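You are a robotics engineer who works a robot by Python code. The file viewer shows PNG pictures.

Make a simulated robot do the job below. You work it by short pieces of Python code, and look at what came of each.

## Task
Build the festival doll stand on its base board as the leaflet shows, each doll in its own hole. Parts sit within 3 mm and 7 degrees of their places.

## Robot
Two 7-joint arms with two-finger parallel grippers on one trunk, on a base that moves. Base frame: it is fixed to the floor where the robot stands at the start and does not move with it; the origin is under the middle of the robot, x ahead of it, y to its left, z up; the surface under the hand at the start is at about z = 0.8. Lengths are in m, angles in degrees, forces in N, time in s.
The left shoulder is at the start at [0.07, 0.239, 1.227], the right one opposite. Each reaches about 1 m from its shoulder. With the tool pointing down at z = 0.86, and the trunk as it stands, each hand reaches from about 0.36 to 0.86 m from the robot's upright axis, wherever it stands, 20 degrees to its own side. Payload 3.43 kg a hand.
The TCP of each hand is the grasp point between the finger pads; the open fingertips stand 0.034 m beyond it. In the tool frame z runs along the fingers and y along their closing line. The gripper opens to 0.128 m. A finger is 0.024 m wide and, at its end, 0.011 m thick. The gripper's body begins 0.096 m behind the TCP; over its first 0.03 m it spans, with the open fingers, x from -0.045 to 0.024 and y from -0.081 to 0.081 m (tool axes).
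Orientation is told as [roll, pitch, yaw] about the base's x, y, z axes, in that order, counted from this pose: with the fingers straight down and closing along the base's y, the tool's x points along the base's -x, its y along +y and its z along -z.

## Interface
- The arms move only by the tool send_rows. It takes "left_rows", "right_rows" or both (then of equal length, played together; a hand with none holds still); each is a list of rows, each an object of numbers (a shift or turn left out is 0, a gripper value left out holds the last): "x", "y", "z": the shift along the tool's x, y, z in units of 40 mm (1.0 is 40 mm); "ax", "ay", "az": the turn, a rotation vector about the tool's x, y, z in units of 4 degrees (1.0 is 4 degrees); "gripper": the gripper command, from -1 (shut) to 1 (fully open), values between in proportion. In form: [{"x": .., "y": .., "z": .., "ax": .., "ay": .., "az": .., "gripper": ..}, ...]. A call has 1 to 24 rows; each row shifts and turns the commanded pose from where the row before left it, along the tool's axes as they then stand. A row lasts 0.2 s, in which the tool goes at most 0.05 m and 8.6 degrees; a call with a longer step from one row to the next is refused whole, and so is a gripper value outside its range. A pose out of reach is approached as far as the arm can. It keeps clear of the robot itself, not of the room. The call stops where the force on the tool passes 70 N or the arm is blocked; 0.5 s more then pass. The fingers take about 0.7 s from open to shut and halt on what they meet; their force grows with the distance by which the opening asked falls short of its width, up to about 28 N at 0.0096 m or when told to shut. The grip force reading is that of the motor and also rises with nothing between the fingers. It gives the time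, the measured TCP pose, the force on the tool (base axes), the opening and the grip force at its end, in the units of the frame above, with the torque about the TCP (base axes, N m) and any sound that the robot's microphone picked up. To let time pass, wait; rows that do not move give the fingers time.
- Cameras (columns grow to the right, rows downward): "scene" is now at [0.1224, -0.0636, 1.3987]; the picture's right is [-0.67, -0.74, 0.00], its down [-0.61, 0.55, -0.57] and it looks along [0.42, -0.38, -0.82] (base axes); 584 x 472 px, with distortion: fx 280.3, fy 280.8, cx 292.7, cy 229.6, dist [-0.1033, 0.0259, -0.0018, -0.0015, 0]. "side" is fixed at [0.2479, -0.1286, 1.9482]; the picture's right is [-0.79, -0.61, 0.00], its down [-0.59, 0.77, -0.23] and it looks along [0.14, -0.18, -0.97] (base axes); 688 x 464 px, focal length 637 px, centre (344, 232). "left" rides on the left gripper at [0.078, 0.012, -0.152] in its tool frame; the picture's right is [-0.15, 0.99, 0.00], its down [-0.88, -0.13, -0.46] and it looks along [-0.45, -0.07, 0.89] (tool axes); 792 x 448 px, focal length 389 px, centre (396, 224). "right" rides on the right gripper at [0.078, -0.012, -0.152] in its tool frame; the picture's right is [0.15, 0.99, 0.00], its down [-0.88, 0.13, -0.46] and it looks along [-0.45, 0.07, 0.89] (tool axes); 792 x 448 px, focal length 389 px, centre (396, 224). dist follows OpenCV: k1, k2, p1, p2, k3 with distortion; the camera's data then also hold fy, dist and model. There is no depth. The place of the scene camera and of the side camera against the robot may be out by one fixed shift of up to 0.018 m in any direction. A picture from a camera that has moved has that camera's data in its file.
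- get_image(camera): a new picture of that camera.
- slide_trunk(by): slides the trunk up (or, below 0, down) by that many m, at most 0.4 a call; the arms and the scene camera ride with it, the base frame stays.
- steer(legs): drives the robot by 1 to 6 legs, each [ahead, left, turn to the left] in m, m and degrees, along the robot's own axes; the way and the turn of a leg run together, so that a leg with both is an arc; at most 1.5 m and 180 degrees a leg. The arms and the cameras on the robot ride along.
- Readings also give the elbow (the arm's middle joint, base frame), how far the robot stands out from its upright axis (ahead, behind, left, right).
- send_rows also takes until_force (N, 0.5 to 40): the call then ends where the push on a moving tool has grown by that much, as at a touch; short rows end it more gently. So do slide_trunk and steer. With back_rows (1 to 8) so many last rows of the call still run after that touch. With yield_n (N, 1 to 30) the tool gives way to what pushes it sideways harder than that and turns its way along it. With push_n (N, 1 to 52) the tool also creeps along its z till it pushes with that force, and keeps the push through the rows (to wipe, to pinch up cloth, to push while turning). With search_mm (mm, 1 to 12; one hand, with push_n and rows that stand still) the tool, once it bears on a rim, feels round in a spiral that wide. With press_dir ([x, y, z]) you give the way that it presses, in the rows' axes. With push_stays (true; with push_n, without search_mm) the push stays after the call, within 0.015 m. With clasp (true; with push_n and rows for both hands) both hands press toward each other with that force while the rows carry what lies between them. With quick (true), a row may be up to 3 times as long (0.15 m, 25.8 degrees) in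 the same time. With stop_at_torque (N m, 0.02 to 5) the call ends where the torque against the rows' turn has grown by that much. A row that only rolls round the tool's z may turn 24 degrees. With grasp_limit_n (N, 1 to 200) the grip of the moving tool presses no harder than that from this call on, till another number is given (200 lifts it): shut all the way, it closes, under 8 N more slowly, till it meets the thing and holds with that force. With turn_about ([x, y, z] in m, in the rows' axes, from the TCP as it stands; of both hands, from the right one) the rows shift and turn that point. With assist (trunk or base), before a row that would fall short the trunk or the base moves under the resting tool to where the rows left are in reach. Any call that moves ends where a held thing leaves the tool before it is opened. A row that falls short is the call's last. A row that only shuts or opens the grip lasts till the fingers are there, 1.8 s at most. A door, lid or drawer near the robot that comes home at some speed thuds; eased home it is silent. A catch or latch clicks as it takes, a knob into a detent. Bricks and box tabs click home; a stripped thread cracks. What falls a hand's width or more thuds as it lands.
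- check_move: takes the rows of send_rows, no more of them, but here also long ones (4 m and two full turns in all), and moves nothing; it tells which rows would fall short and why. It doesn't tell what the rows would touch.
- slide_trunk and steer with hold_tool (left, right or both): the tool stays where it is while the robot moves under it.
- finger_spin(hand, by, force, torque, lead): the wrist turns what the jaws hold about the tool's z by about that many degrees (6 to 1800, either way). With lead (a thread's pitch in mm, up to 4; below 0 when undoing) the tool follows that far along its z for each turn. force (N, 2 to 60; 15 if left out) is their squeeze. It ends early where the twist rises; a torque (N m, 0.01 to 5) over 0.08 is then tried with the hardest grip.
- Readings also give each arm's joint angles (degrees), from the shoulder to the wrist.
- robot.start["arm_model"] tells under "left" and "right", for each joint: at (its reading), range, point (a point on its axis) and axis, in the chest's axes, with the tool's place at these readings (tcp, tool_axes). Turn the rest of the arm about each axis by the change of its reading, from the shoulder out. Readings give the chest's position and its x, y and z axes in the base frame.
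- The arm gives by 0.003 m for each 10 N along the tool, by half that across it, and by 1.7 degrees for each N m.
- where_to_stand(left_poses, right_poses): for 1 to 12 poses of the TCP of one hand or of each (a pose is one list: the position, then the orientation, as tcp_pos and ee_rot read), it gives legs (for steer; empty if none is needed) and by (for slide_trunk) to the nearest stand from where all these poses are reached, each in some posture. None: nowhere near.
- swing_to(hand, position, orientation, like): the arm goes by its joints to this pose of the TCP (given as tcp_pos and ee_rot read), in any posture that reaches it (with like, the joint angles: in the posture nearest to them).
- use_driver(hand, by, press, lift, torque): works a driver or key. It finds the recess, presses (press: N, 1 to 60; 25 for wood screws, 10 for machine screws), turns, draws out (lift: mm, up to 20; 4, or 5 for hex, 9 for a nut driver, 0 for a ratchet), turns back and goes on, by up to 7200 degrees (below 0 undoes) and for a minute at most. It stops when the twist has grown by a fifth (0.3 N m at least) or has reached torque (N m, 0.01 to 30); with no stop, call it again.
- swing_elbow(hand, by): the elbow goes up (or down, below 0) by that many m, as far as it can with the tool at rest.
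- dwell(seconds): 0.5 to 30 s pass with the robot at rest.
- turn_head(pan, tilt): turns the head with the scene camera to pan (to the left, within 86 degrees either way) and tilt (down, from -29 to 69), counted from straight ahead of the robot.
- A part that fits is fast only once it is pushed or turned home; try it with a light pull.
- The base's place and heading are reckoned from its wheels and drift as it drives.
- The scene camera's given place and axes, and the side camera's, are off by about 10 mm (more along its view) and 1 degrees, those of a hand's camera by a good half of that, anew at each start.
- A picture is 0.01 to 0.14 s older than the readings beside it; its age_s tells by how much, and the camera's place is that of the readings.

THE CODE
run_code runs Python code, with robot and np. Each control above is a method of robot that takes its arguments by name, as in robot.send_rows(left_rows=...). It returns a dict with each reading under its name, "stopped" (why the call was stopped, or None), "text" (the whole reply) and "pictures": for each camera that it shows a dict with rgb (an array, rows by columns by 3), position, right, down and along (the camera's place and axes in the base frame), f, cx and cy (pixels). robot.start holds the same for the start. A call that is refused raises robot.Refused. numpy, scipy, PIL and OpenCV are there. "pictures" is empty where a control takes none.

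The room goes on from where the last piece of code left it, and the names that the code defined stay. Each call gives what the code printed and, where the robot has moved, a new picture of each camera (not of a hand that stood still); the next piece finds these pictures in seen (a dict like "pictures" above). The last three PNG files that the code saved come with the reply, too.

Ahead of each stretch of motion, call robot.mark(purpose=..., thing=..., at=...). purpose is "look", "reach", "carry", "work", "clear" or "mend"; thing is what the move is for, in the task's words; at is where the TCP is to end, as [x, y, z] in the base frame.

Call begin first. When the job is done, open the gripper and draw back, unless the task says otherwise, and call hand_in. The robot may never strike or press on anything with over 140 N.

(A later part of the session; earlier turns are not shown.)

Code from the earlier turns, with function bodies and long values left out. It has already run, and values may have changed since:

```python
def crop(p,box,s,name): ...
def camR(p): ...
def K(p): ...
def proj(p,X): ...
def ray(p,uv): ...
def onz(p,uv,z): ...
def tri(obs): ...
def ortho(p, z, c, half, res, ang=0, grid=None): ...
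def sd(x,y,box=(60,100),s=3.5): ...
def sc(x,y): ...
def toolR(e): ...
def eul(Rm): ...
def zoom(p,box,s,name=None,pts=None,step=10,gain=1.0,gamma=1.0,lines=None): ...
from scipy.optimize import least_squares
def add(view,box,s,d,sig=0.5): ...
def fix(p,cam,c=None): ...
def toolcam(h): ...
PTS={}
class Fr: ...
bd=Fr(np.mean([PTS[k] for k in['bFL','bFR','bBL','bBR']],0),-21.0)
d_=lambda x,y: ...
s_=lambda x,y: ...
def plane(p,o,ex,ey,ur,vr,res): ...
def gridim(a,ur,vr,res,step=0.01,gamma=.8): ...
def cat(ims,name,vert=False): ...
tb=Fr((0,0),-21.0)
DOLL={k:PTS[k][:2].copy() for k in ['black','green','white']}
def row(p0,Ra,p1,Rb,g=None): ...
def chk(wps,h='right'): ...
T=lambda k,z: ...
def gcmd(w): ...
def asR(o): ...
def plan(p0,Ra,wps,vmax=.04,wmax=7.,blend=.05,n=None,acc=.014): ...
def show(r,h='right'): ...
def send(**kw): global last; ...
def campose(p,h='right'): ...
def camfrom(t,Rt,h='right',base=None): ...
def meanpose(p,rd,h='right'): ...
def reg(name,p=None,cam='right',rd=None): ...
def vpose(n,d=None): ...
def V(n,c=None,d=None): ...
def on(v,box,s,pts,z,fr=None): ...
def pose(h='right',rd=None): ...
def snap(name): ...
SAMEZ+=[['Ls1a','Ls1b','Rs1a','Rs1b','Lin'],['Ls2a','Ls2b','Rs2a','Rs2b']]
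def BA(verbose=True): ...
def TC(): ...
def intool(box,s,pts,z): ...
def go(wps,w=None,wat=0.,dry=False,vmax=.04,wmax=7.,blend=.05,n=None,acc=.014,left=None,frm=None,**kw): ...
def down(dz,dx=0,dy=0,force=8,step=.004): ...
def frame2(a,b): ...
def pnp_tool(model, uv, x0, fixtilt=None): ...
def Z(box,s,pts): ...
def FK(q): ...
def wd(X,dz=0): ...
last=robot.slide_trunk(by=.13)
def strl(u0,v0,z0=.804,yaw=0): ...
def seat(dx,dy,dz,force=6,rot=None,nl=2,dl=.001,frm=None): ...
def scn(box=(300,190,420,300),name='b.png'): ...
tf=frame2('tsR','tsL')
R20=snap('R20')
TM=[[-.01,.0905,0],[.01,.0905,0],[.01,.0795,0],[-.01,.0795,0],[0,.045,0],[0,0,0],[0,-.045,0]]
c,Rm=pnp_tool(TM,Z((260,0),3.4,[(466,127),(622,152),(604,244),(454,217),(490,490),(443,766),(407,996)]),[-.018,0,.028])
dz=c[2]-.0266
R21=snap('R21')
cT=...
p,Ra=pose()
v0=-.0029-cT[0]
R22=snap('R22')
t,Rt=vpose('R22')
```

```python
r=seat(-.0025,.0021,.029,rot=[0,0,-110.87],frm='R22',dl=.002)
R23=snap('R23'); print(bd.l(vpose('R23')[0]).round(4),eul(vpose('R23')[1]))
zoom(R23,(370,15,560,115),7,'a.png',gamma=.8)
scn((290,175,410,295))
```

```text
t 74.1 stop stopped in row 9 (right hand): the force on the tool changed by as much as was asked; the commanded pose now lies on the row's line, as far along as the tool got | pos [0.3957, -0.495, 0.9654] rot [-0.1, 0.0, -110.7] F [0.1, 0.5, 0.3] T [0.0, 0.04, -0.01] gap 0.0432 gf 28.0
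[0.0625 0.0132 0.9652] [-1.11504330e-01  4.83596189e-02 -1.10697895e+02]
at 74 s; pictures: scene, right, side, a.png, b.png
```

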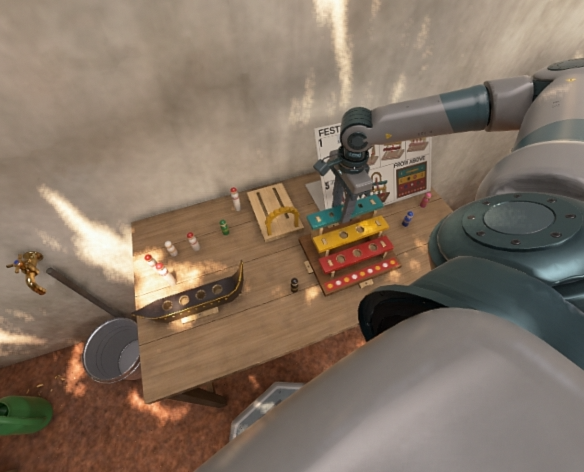

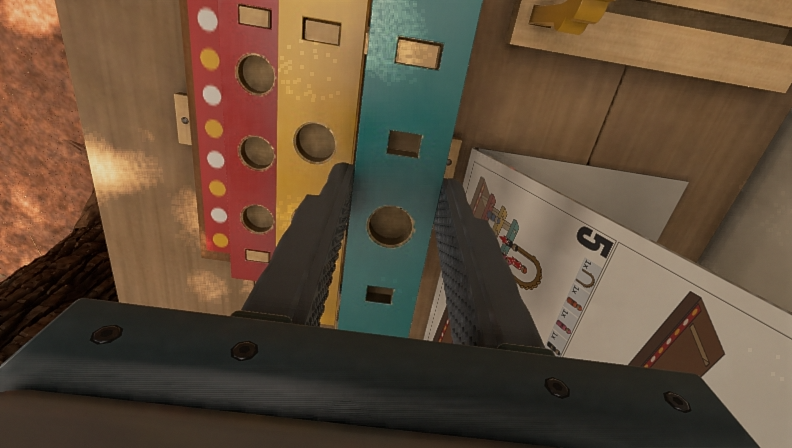

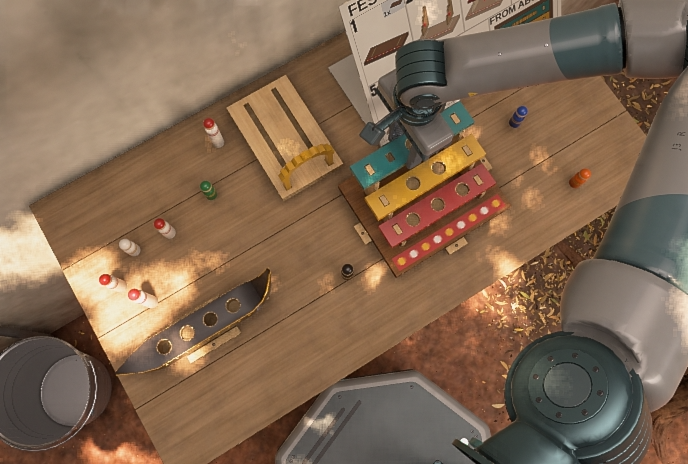

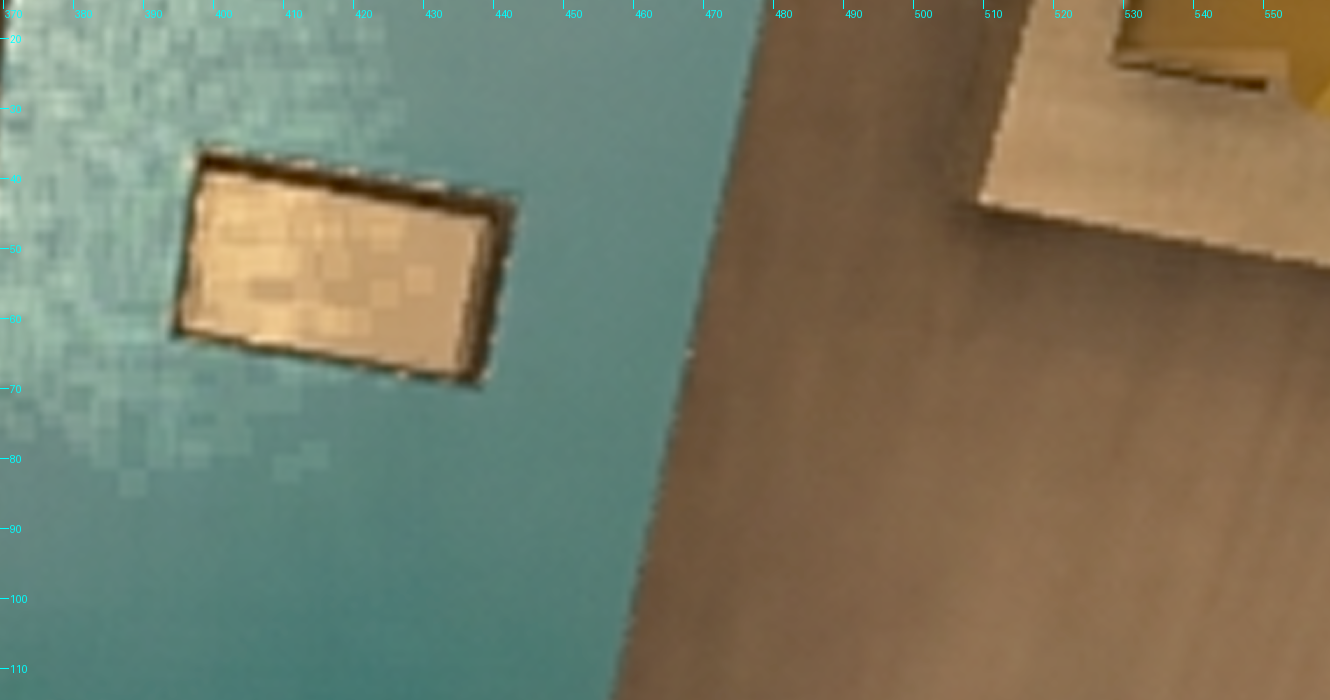

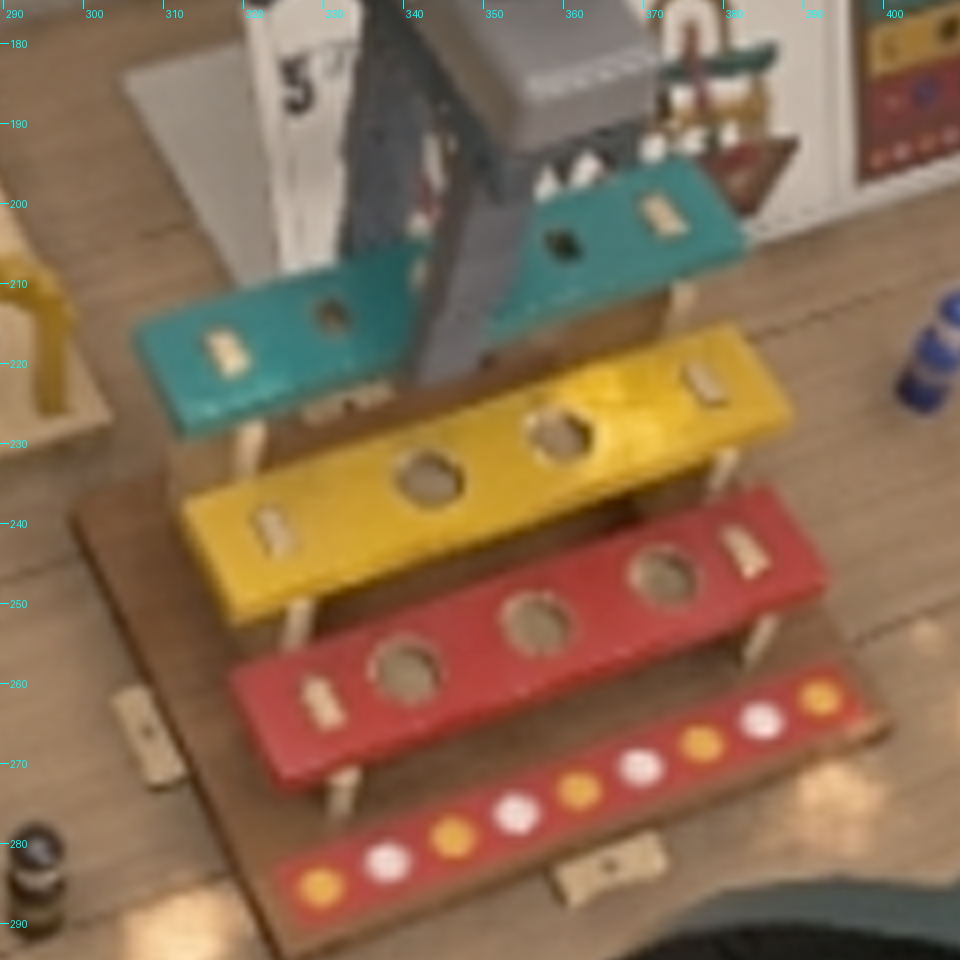

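```python
BA(False)
def sideview(v,c,half=.025,res=.0002):
    q=V(v); d=np.r_[c[:2],0]-np.r_[q['position'][:2],0]; d/=np.linalg.norm(d); ex=np.array([d[1],-d[0],0])
    return gridim(plane(q,[c[0],c[1],0],ex,[0,0,1],(-half,half),(.785,.885),res),(-half,half),(.785,.885),res)
print(PTS['green'],PTS['white'],PTS['black'])
DOLL.update(green=PTS['green'][:2].copy(),white=PTS['white'][:2].copy(),black=PTS['black'][:2].copy())
X,e=tri([(V('R4'),(138,180)),(V('R5'),(137,175)),(V('R6'),(119,187)),(V('D0'),sd(194,425,(490,40),6))]); print('blue',X,e); DOLL['blue']=X[:2]
DOLL['pink']=onz(V('D0'),sd(392,135,(490,40),6),0.853)[0,:2]; DOLL['orange']=onz(V('D0'),sd(573,800,(490,40),6),0.853)[0,:2]
print(DOLL)
cat([sideview('R2',DOLL['green']),sideview('R7',DOLL['green']),sideview('R20',DOLL['white']),sideview('R6',DOLL['blue']),sideview('R9',DOLL['black'])],'a.png')
zoom(R20,(90,0,260,100),7,'b.png',gamma=.7)
```

```text
[ 0.64811553 -0.25533858  0.85187502] [ 0.69139052 -0.0893348   0.85191098] [ 0.3570814  -0.2890357   0.85174472]
blue [ 0.28111908 -0.71783392  0.8494679 ] [array([-0.5,  0.5]), array([-0.2,  0.4]), array([ 0.7, -0.9]), array([-0. ,  0.1])]
{'black': array([ 0.3570814, -0.2890357]), 'green': array([ 0.64811553, -0.25533858]), 'white': array([ 0.69139052, -0.0893348 ]), 'blue': array([ 0.28111908, -0.71783392]), 'pink': array([ 0.28596662, -0.83408067]), 'orange': array([ 0.12473168, -0.68458078])}
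at 74 s; pictures: a.png, b.png
```

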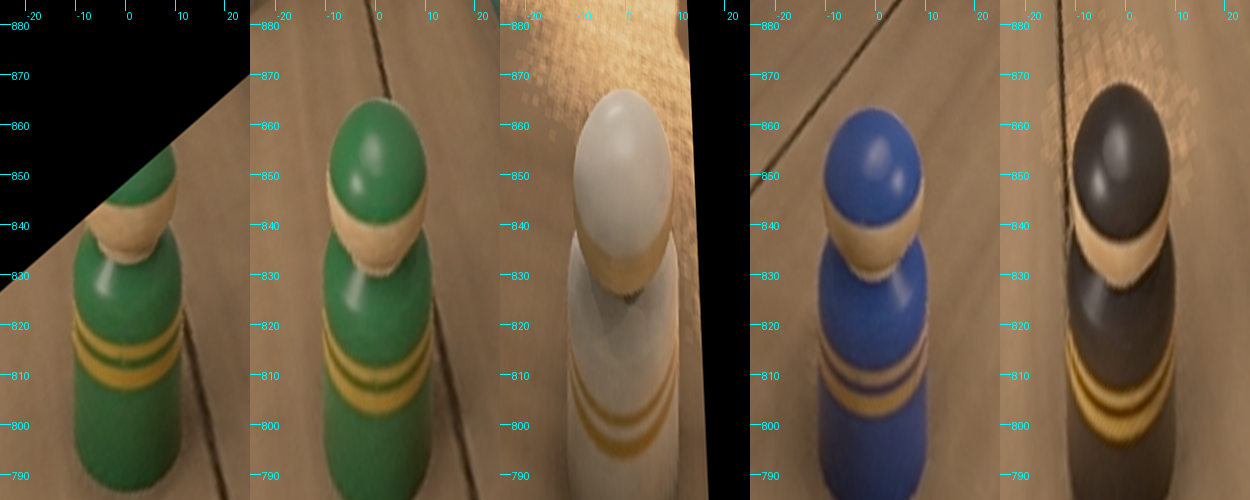

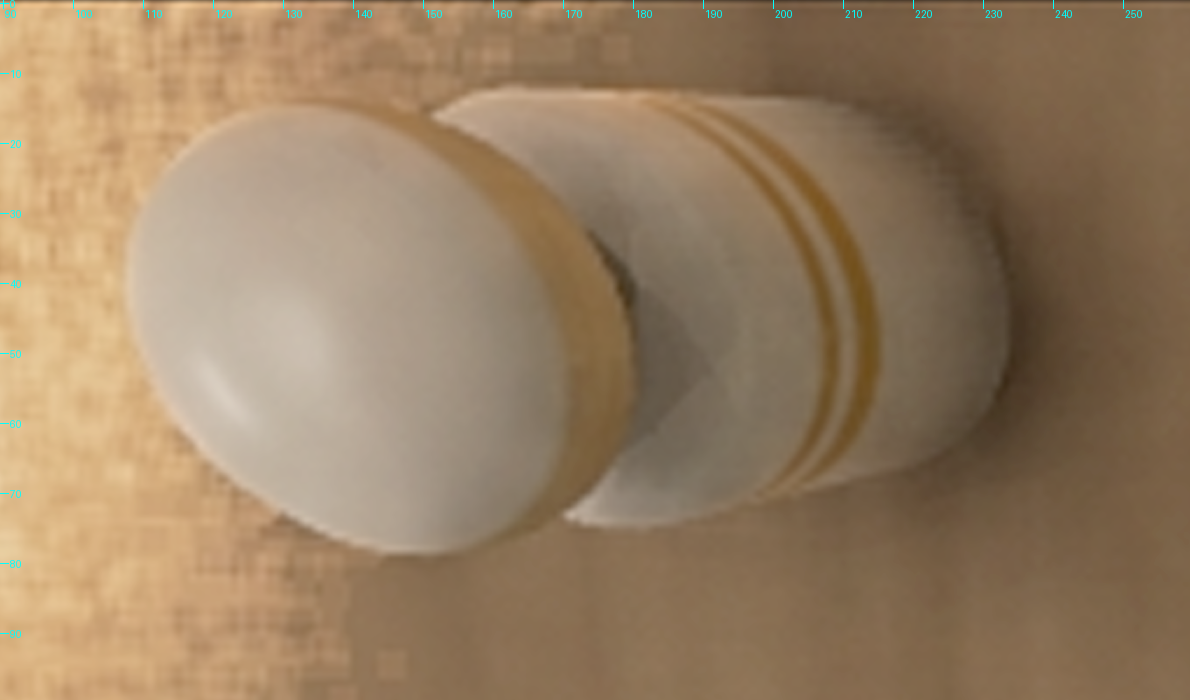

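```python
robot.mark(purpose='clear',thing='teal tread',at=(pose()[0]+[0,0,.07]).tolist())
r=send(right_rows=[dict(gripper=gcmd(.062))])
p,Ra=pose()
tgt=np.r_[DOLL['green'],.849]
robot.mark(purpose='reach',thing='green doll',at=tgt.tolist())
r=go([(p+[0,0,.075],-110.7),(tgt+[0,0,.16],-21),(tgt,-21)],w=.046,wat=1.1,vmax=.04,acc=.012,blend=.035,frm=(p,Ra))
R24=snap('R24'); print(vpose('R24')[0].round(4),tgt,eul(vpose('R24')[1]),last['right_joint angles'])
zoom(R24,(330,130,470,280),7,'a.png',gamma=.8)
```

```text
t 74.8 stop None | pos [0.3953, -0.4955, 0.9654] rot [-0.2, 0.0, -110.7] F [0.0, -0.7, -0.1] T [0.02, -0.01, 0.01] gap 0.0626 gf 0.2
t 80.1 stop None | pos [0.6493, -0.2547, 0.848] rot [-0.3, -0.1, -21.2] F [0.4, 0.3, -0.1] T [0.0, 0.02, -0.04] gap 0.0462 gf 0.1
[ 0.6494 -0.2547  0.8479] [ 0.64811553 -0.25533858  0.849     ] [ -0.35313849  -0.04673292 -21.22944457] [61.2, 34.8, -84.7, 77.7, -111.4, 74.3, -113.8]
at 80 s; pictures: scene, right, side, a.png
```

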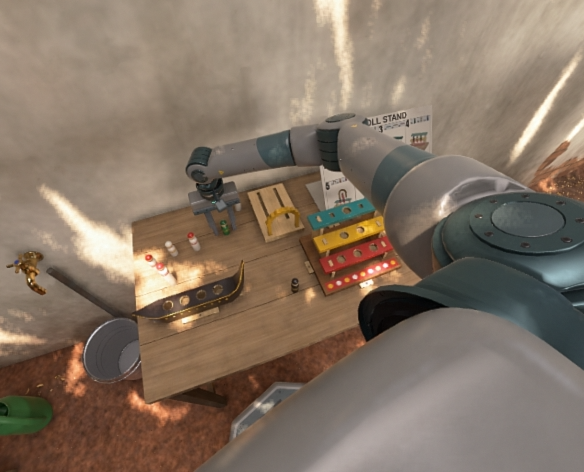

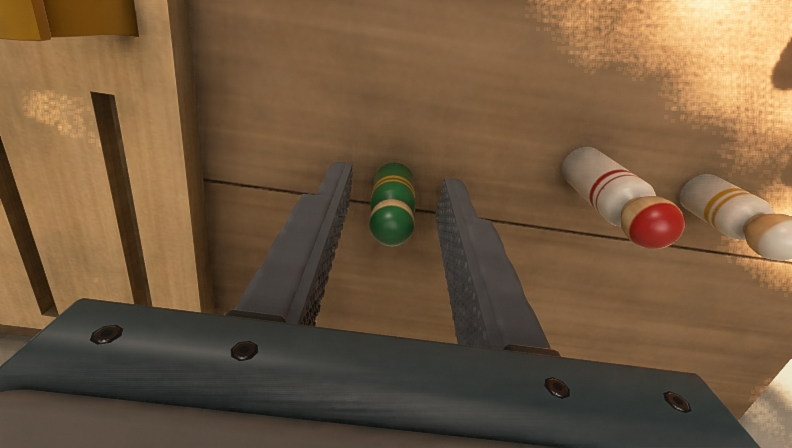

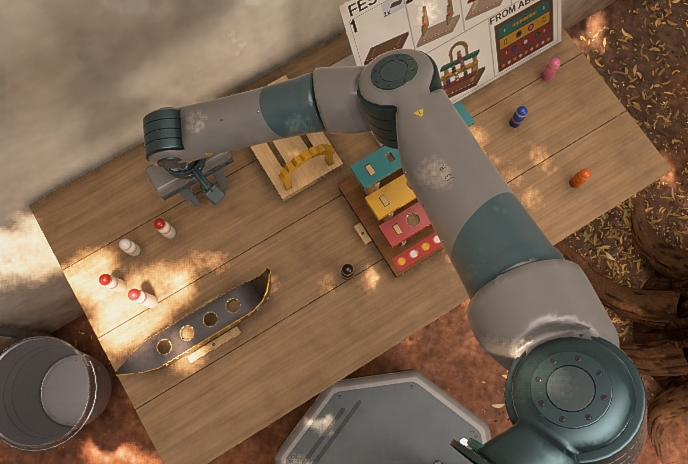

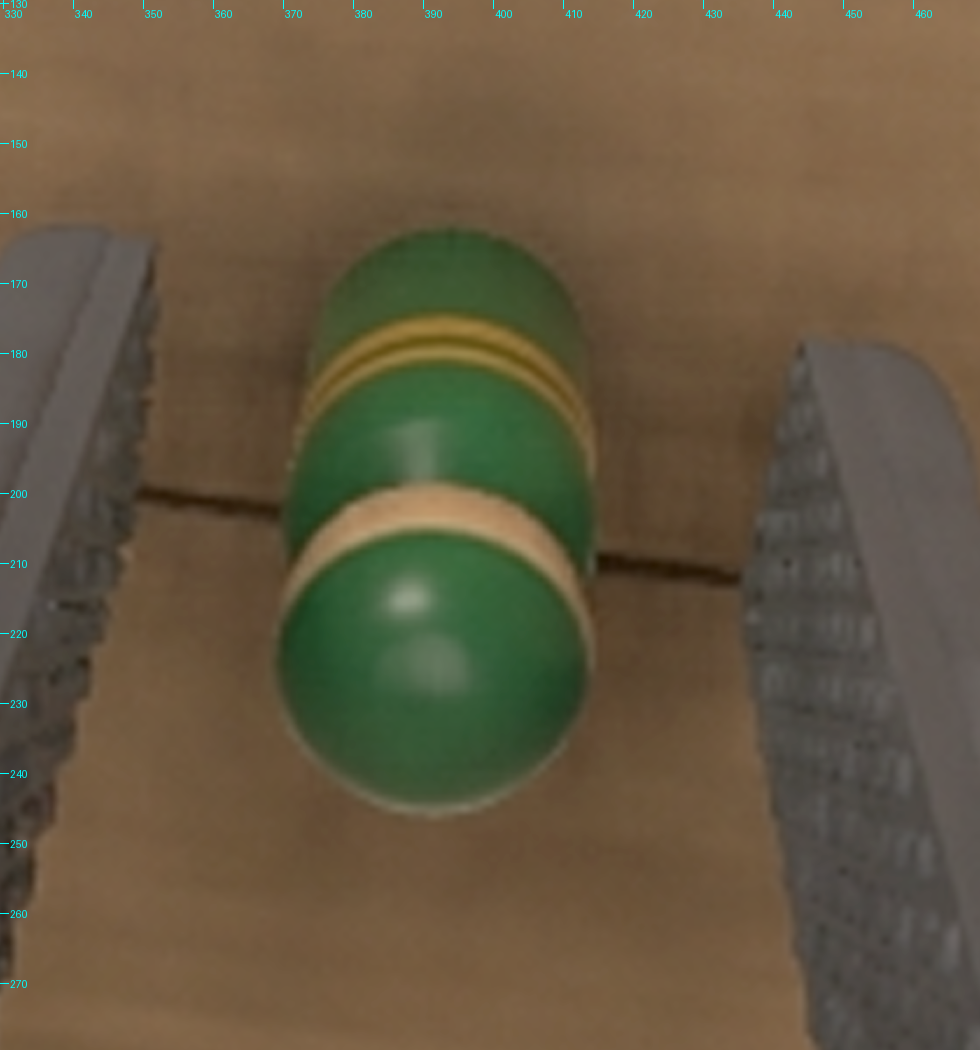

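```python
def circ(c,r,n=60,ax=np.eye(3)):
    a=np.linspace(0,2*np.pi,n); return np.array(c)+r*(np.cos(a)[:,None]*ax[:,0]+np.sin(a)[:,None]*ax[:,1])
def dollfit(box,s,head,foot,zfoot):
    # head: centre of the head's outline; foot: points on the near rim of the foot (zoom pixels)
    h=intool(box,s,[head],zfoot-.047)[0]
    F=intool(box,s,foot,zfoot)[:,:2]
    c=least_squares(lambda c:np.r_[np.linalg.norm(F-c,axis=1)-.0105,(c-h[:2])*.1],h[:2],x_scale=.001).x
    print('head',h.round(4),'foot',c.round(4)); return h,np.r_[c,zfoot]
h,f=dollfit((330,130),7,(436,657),[(447,228),(380,248),(520,252),(340,290),(560,290)],.047)
m=(h+f)/2
r=send(right_rows=[dict(x=m[0]/.04,y=m[1]/.04,ay=0),dict(gripper=-1),dict(gripper=-1)])
R25=snap('R25'); print(vpose('R25')[0].round(4),eul(vpose('R25')[1]))
zoom(R25,(330,130,470,280),7,'a.png',gamma=.8)
```

```text
head [-0.0009 -0.001   0.    ] foot [ 0.0011 -0.0011]
t 81.0 stop None | pos [0.6475, -0.2566, 0.8494] rot [0.1, -0.2, -21.2] F [0.1, -0.9, -0.1] T [0.01, -0.01, -0.01] gap 0.0203 gf 28.8
[ 0.6479 -0.2572  0.8487] [  0.06598077  -0.15158921 -21.26274495]
at 81 s; pictures: scene, right, side, a.png
```

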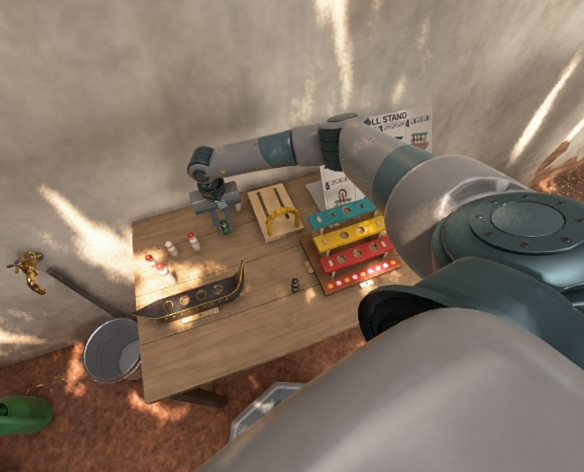

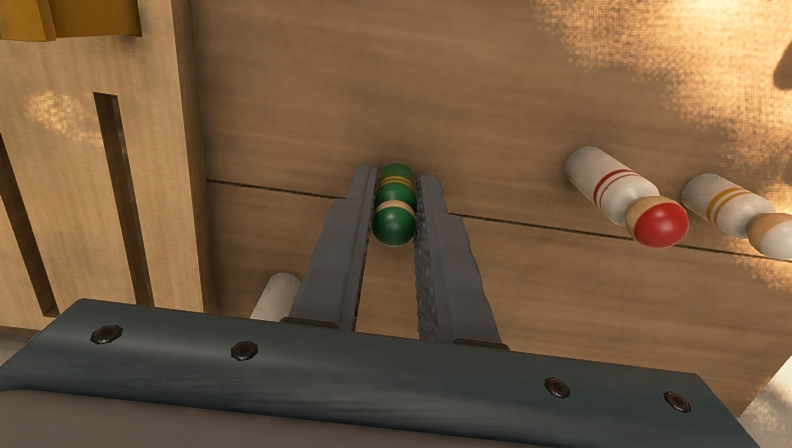

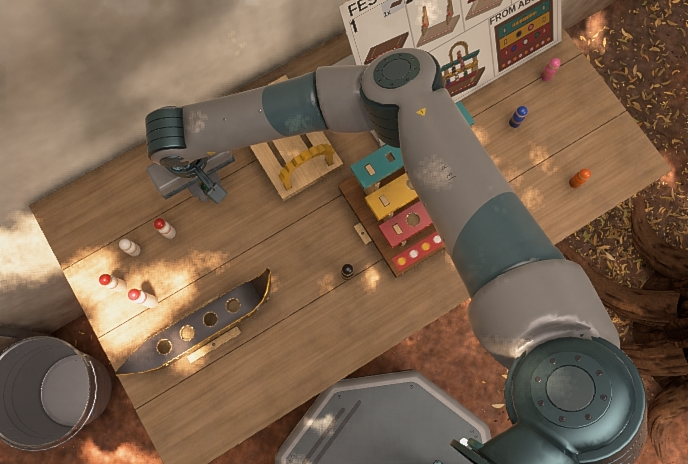

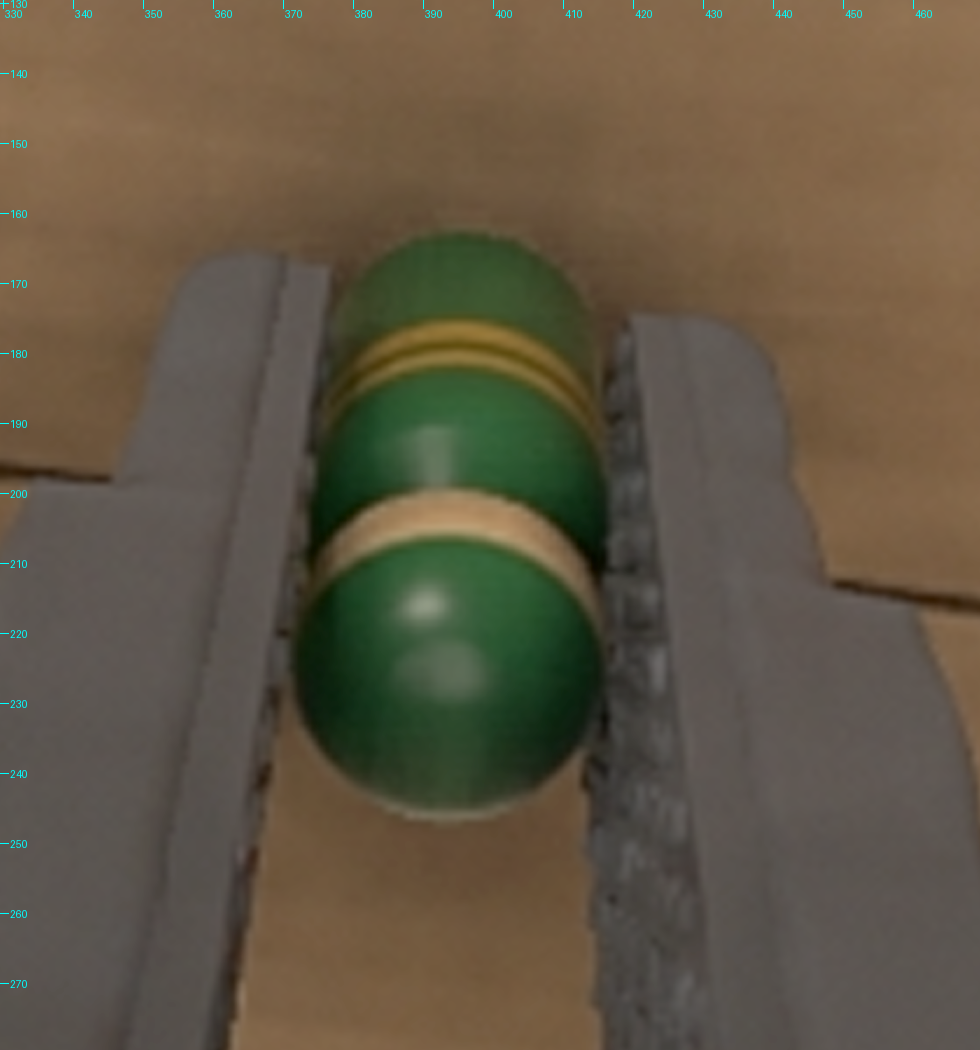

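```python
HOLE=dict(blue=(-.0338,.0492,.857),white=(-.0335,-.0027,.857),green=(-.0334,-.0547,.857),black=(.0137,.0235,.8975),pink=(.014,-.0285,.8975),orange=(.062,-.0032,.938))
p,Ra=pose()
hl=bd.w(HOLE['green'])
robot.mark(purpose='carry',thing='green doll',at=(hl+[0,0,.04]).tolist())
r=go([(np.r_[p[:2],1.025],-21),(np.r_[hl[:2],1.025],-21),(hl+[0,0,.062],-21)],vmax=.042,acc=.011,blend=.04,frm=(p,Ra))
R26=snap('R26'); print(bd.l(vpose('R26')[0]).round(4),eul(vpose('R26')[1]),last['right_joint angles'])
zoom(R26,(330,120,560,260),5.8,'a.png',gamma=.8)
zoom(R26,(250,0,792,300),2.5,'b.png',pts=proj(V('R26'),list(PTS.values())),gamma=.8,step=20)
```

```text
t 86.0 stop None | pos [0.2824, -0.5244, 0.919] rot [-0.4, -0.2, -20.9] F [-0.2, -0.3, 0.0] T [0.01, 0.02, -0.05] gap 0.0203 gf 27.9
[-0.0326 -0.0547  0.9189] [ -0.32898718  -0.10910407 -20.88171684] [52.5, 95.7, -96.7, 126.7, -117.4, 53.9, -119.1]
at 86 s; pictures: scene, right, side, a.png, b.png
```

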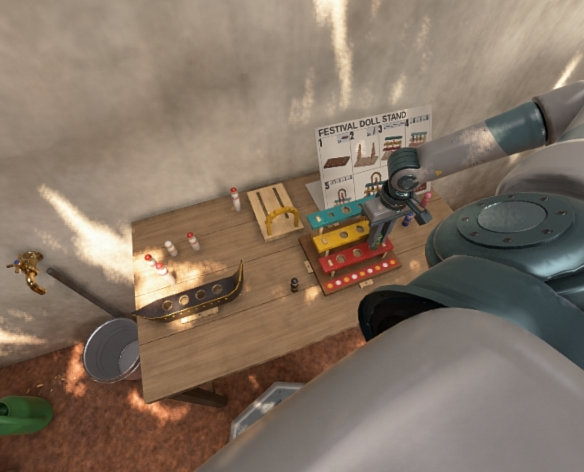

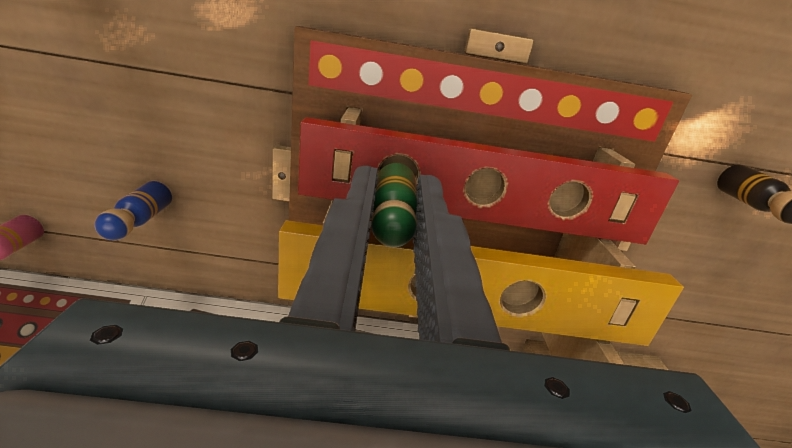

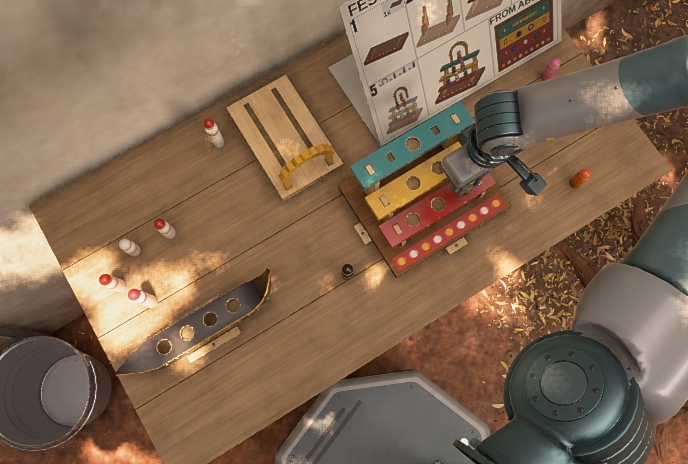

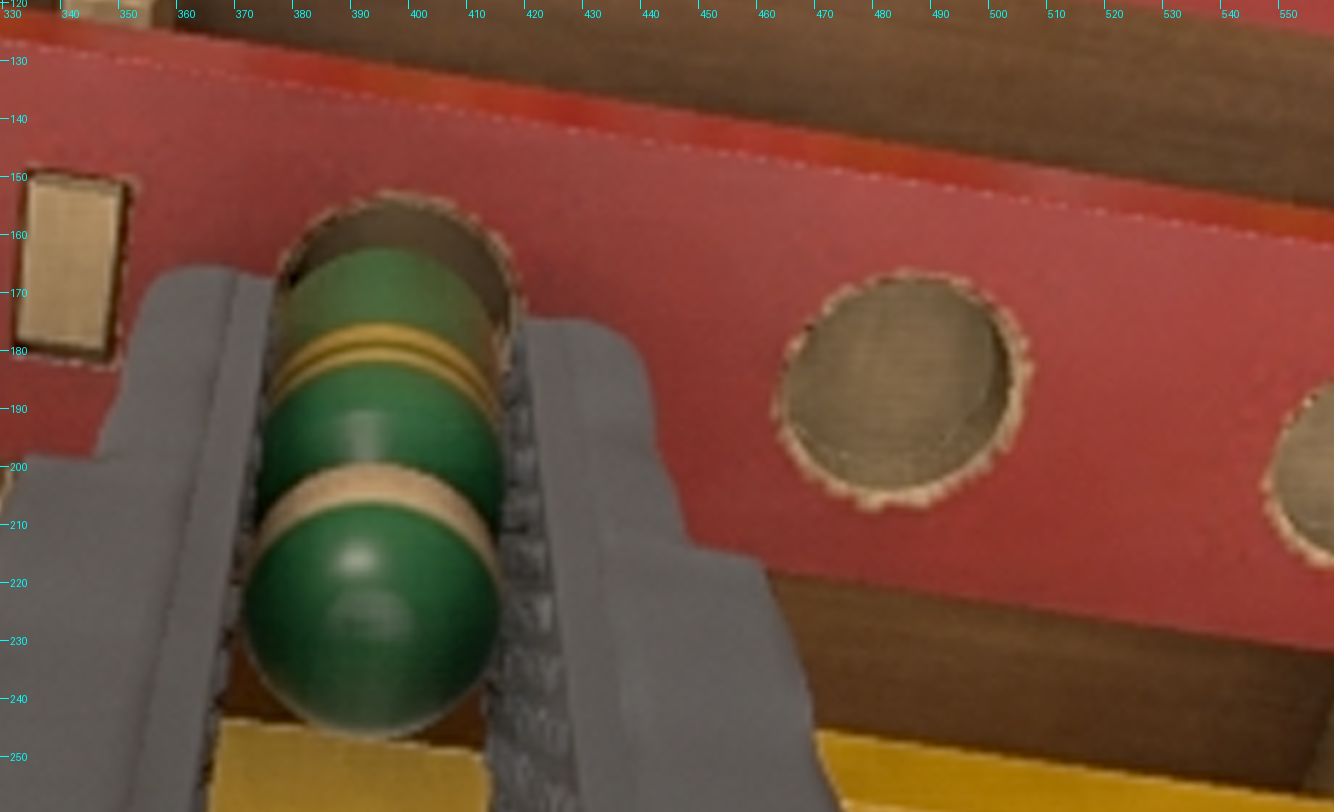

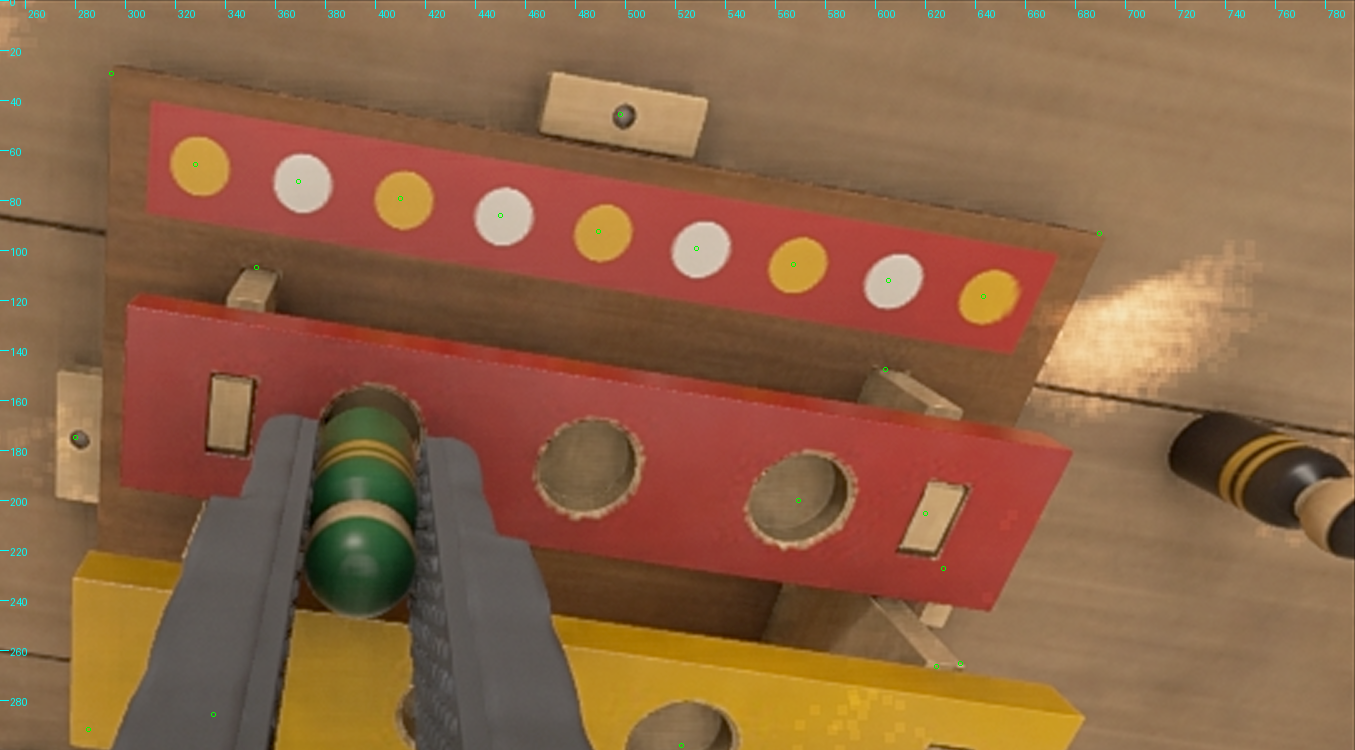

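```python
add('R26',(250,0),2.5,dict(d9=(199,166),d8=(302,183),d7=(404,200),d6=(503,216),d5=(603,233),d4=(701,249),d3=(797,265),d2=(893,281),d1=(988,297),scF=(624,116),scR=(79,439),HrL=(801,500),HrM=(589,468),BLt1=(934,517)),.5)
SAMEZ.append(['HrL','HrM','HrR'])
BA(False)
t,Rt=vpose('R26'); print(bd.l(t),eul(Rt))
for k in ['HrL','HrM','BLt1']: print(k,bd.l(PTS[k]).round(4))
h,f=dollfit((330,120),5.8,(372,602),[(383,247),(325,264),(445,268),(295,295),(478,303)],.047)
def holefit(box,s,pts,z,r=.0133):
    F=intool(box,s,pts,z)[:,:2]
    o=least_squares(lambda c:np.linalg.norm(F-c,axis=1)-r,F.mean(0)-[.008,0],x_scale=.001); print('hole',o.x.round(4),(o.fun*1000).round(1)); return o.x
zt=t[2]-PTS['HrM'][2]; print(zt)
holefit((330,120),5.8,[(905,269),(1032,370),(880,508),(773,410),(800,322),(995,465),(990,295),(800,470)],zt)
holefit((330,120),5.8,[(400,189),(330,207),(283,252),(470,208),(510,250),(526,310)],zt)
print(Rt.T@(2*PTS['HrM']-PTS['HrL']-t))
print('inner dia',np.linalg.norm(np.diff(intool((330,120),5.8,[(783,400),(1012,372)],zt),axis=0)))
```

```text
[-0.03265589 -0.05548219  0.91858011] [ -0.36618587  -0.09768779 -20.93813466]
HrL [-0.0332  0.0496  0.8583]
HrM [-0.0332 -0.0024  0.8582]
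BLt1 [-0.0339  0.0821  0.8587]
head [-0.0008 -0.0002  0.    ] foot [ 0.0013 -0.0001]
0.060344616822610164
hole [0.0003 0.0534] [-0.1 -0.1 -0.2 -0.2  0.  -0.  -0.3 -0.3]
hole [0.0003 0.0012] [ 0.  -0.1 -0.1  0.2  0.  -0.3]
[0.00071075 0.00146291 0.06037712]
inner dia 0.023196098043841807
at 86 s; pictures: none, as the robot has not moved
```

```python
r=seat(-.0003,.0014,.026,force=5,nl=1,dl=.004)
R27=snap('R27'); print(bd.l(vpose('R27')[0]).round(4),eul(vpose('R27')[1]))
zoom(R27,(330,120,560,260),5.8,'a.png',gamma=.8)
```

```text
t 87.6 stop stopped in row 5 (right hand): the force on the tool changed by as much as was asked; the commanded pose now lies on the row's line, as far along as the tool got | pos [0.2833, -0.5237, 0.9079] rot [-0.4, -0.1, -20.9] F [-0.5, 0.2, 0.7] T [-0.01, 0.02, -0.04] gap 0.0203 gf 27.8
[-0.0323 -0.052   0.9079] [-3.73655897e-01 -1.39666596e-02 -2.08340466e+01]
at 88 s; pictures: scene, right, side, a.png
```

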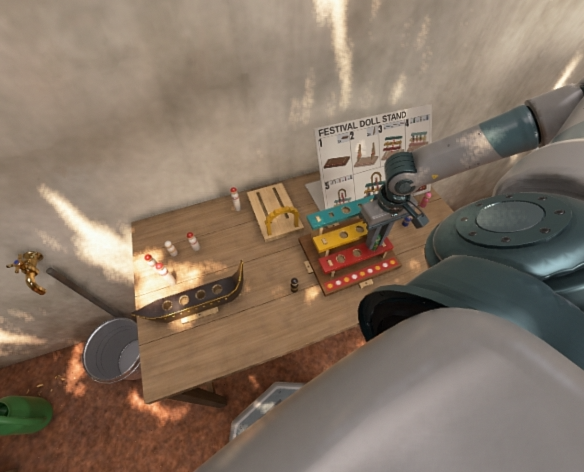

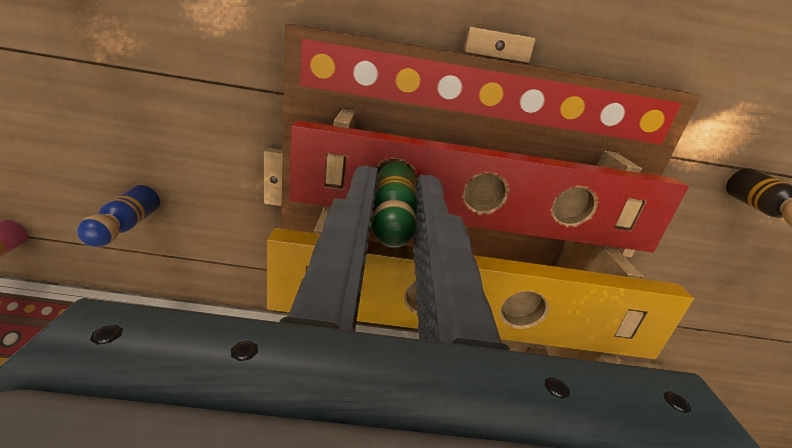

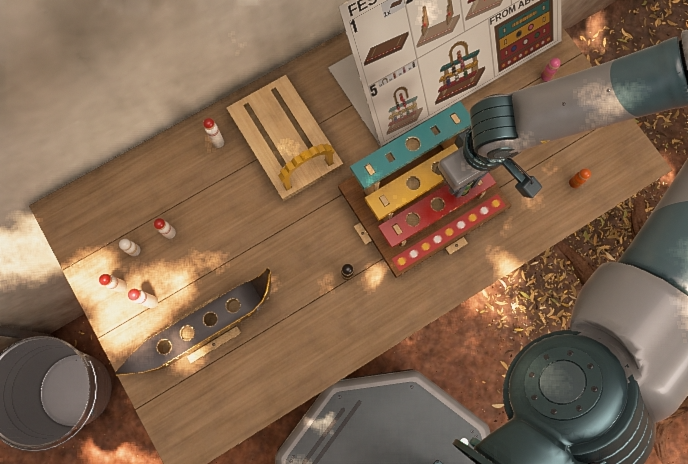

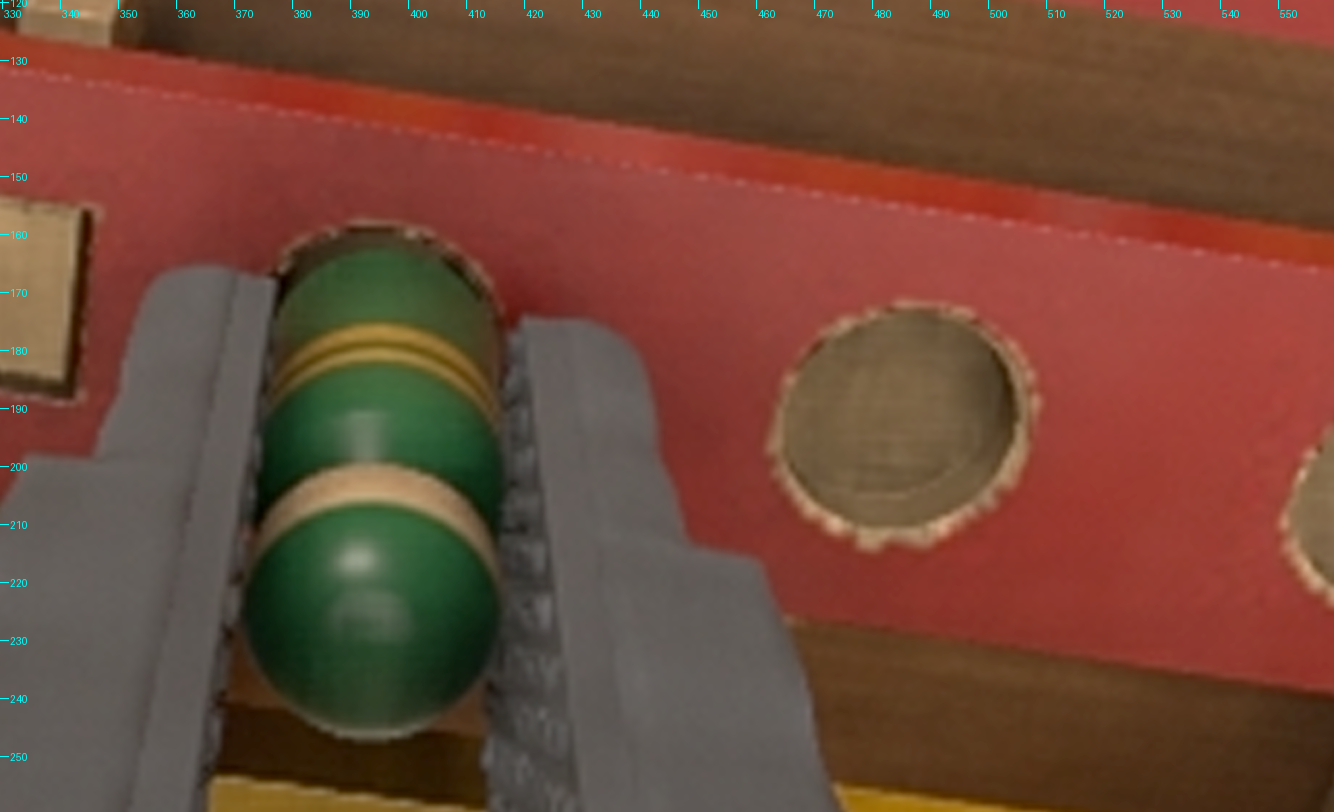

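```python
zt=.0496
holefit((330,120),5.8,[(910,299),(1040,405),(880,548),(767,445),(800,355),(1000,503),(997,328),(795,505)],zt)
holefit((330,120),5.8,[(385,220),(320,235),(278,272),(450,240),(490,285)],zt)
zoom(R27,(360,145,430,215),14,'a.png',gamma=.6,lines=[proj(TC(),circ([.0003,-.0001,.048],.011))])
zoom(R27,(280,20,700,260),3,'b.png',gamma=.8,pts=proj(V('R27'),list(PTS.values())),step=20)
```

```text
hole [0.0006 0.0514] [-0.  -0.1 -0.1  0.  -0.2 -0.1 -0.3 -0.3]
hole [ 0.     -0.0004] [ 0.4  0.1 -0.5  0.2 -0.5]
at 88 s; pictures: a.png, b.png
```

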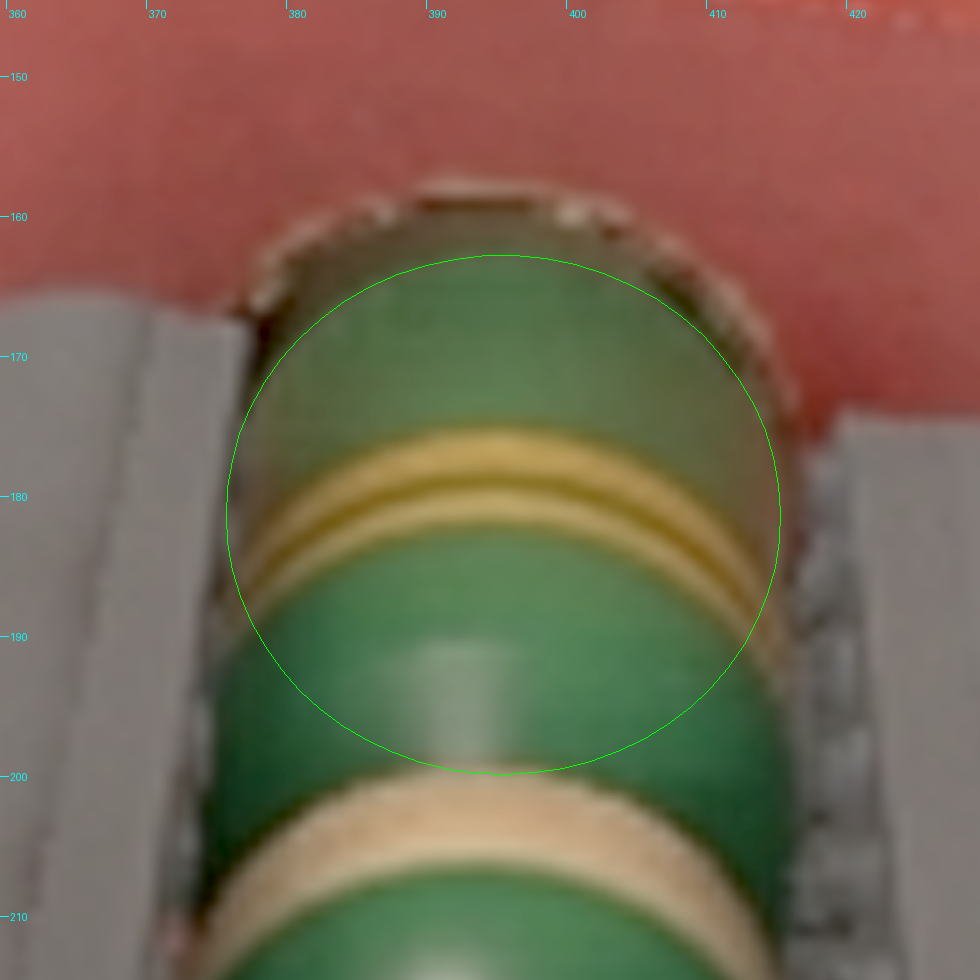

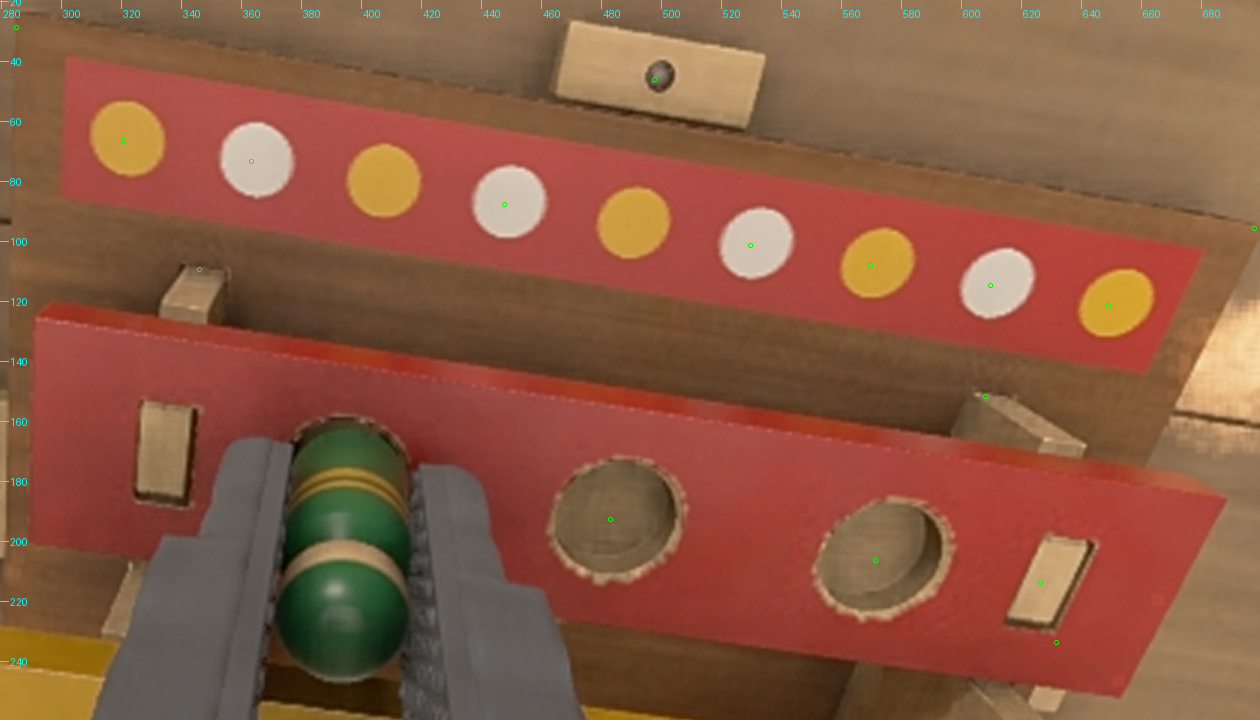

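```python
robot.mark(purpose='mend',thing='green doll',at=(hl+[0,0,.042]).tolist())
r=send(right_rows=[dict(x=.0009/.04,y=-.0005/.04)]+[dict(z=.003/.04)]*4,until_force=5)
R28=snap('R28'); print(bd.l(vpose('R28')[0]).round(4),eul(vpose('R28')[1]))
zoom(R28,(330,120,560,260),5.8,'a.png',gamma=.8)
```

```text
t 89.3 stop stopped in row 5 (right hand): the force on the tool changed by as much as was asked; the commanded pose now lies on the row's line, as far along as the tool got | pos [0.2837, -0.5238, 0.9005] rot [-0.4, -0.1, -20.9] F [-0.7, -1.0, -0.2] T [0.01, 0.01, 0.03] gap 0.0203 gf 27.6
[-0.0315 -0.0531  0.9001] [-4.12655650e-01 -1.00130419e-02 -2.08530482e+01]
at 89 s; pictures: scene, right, side, a.png
```

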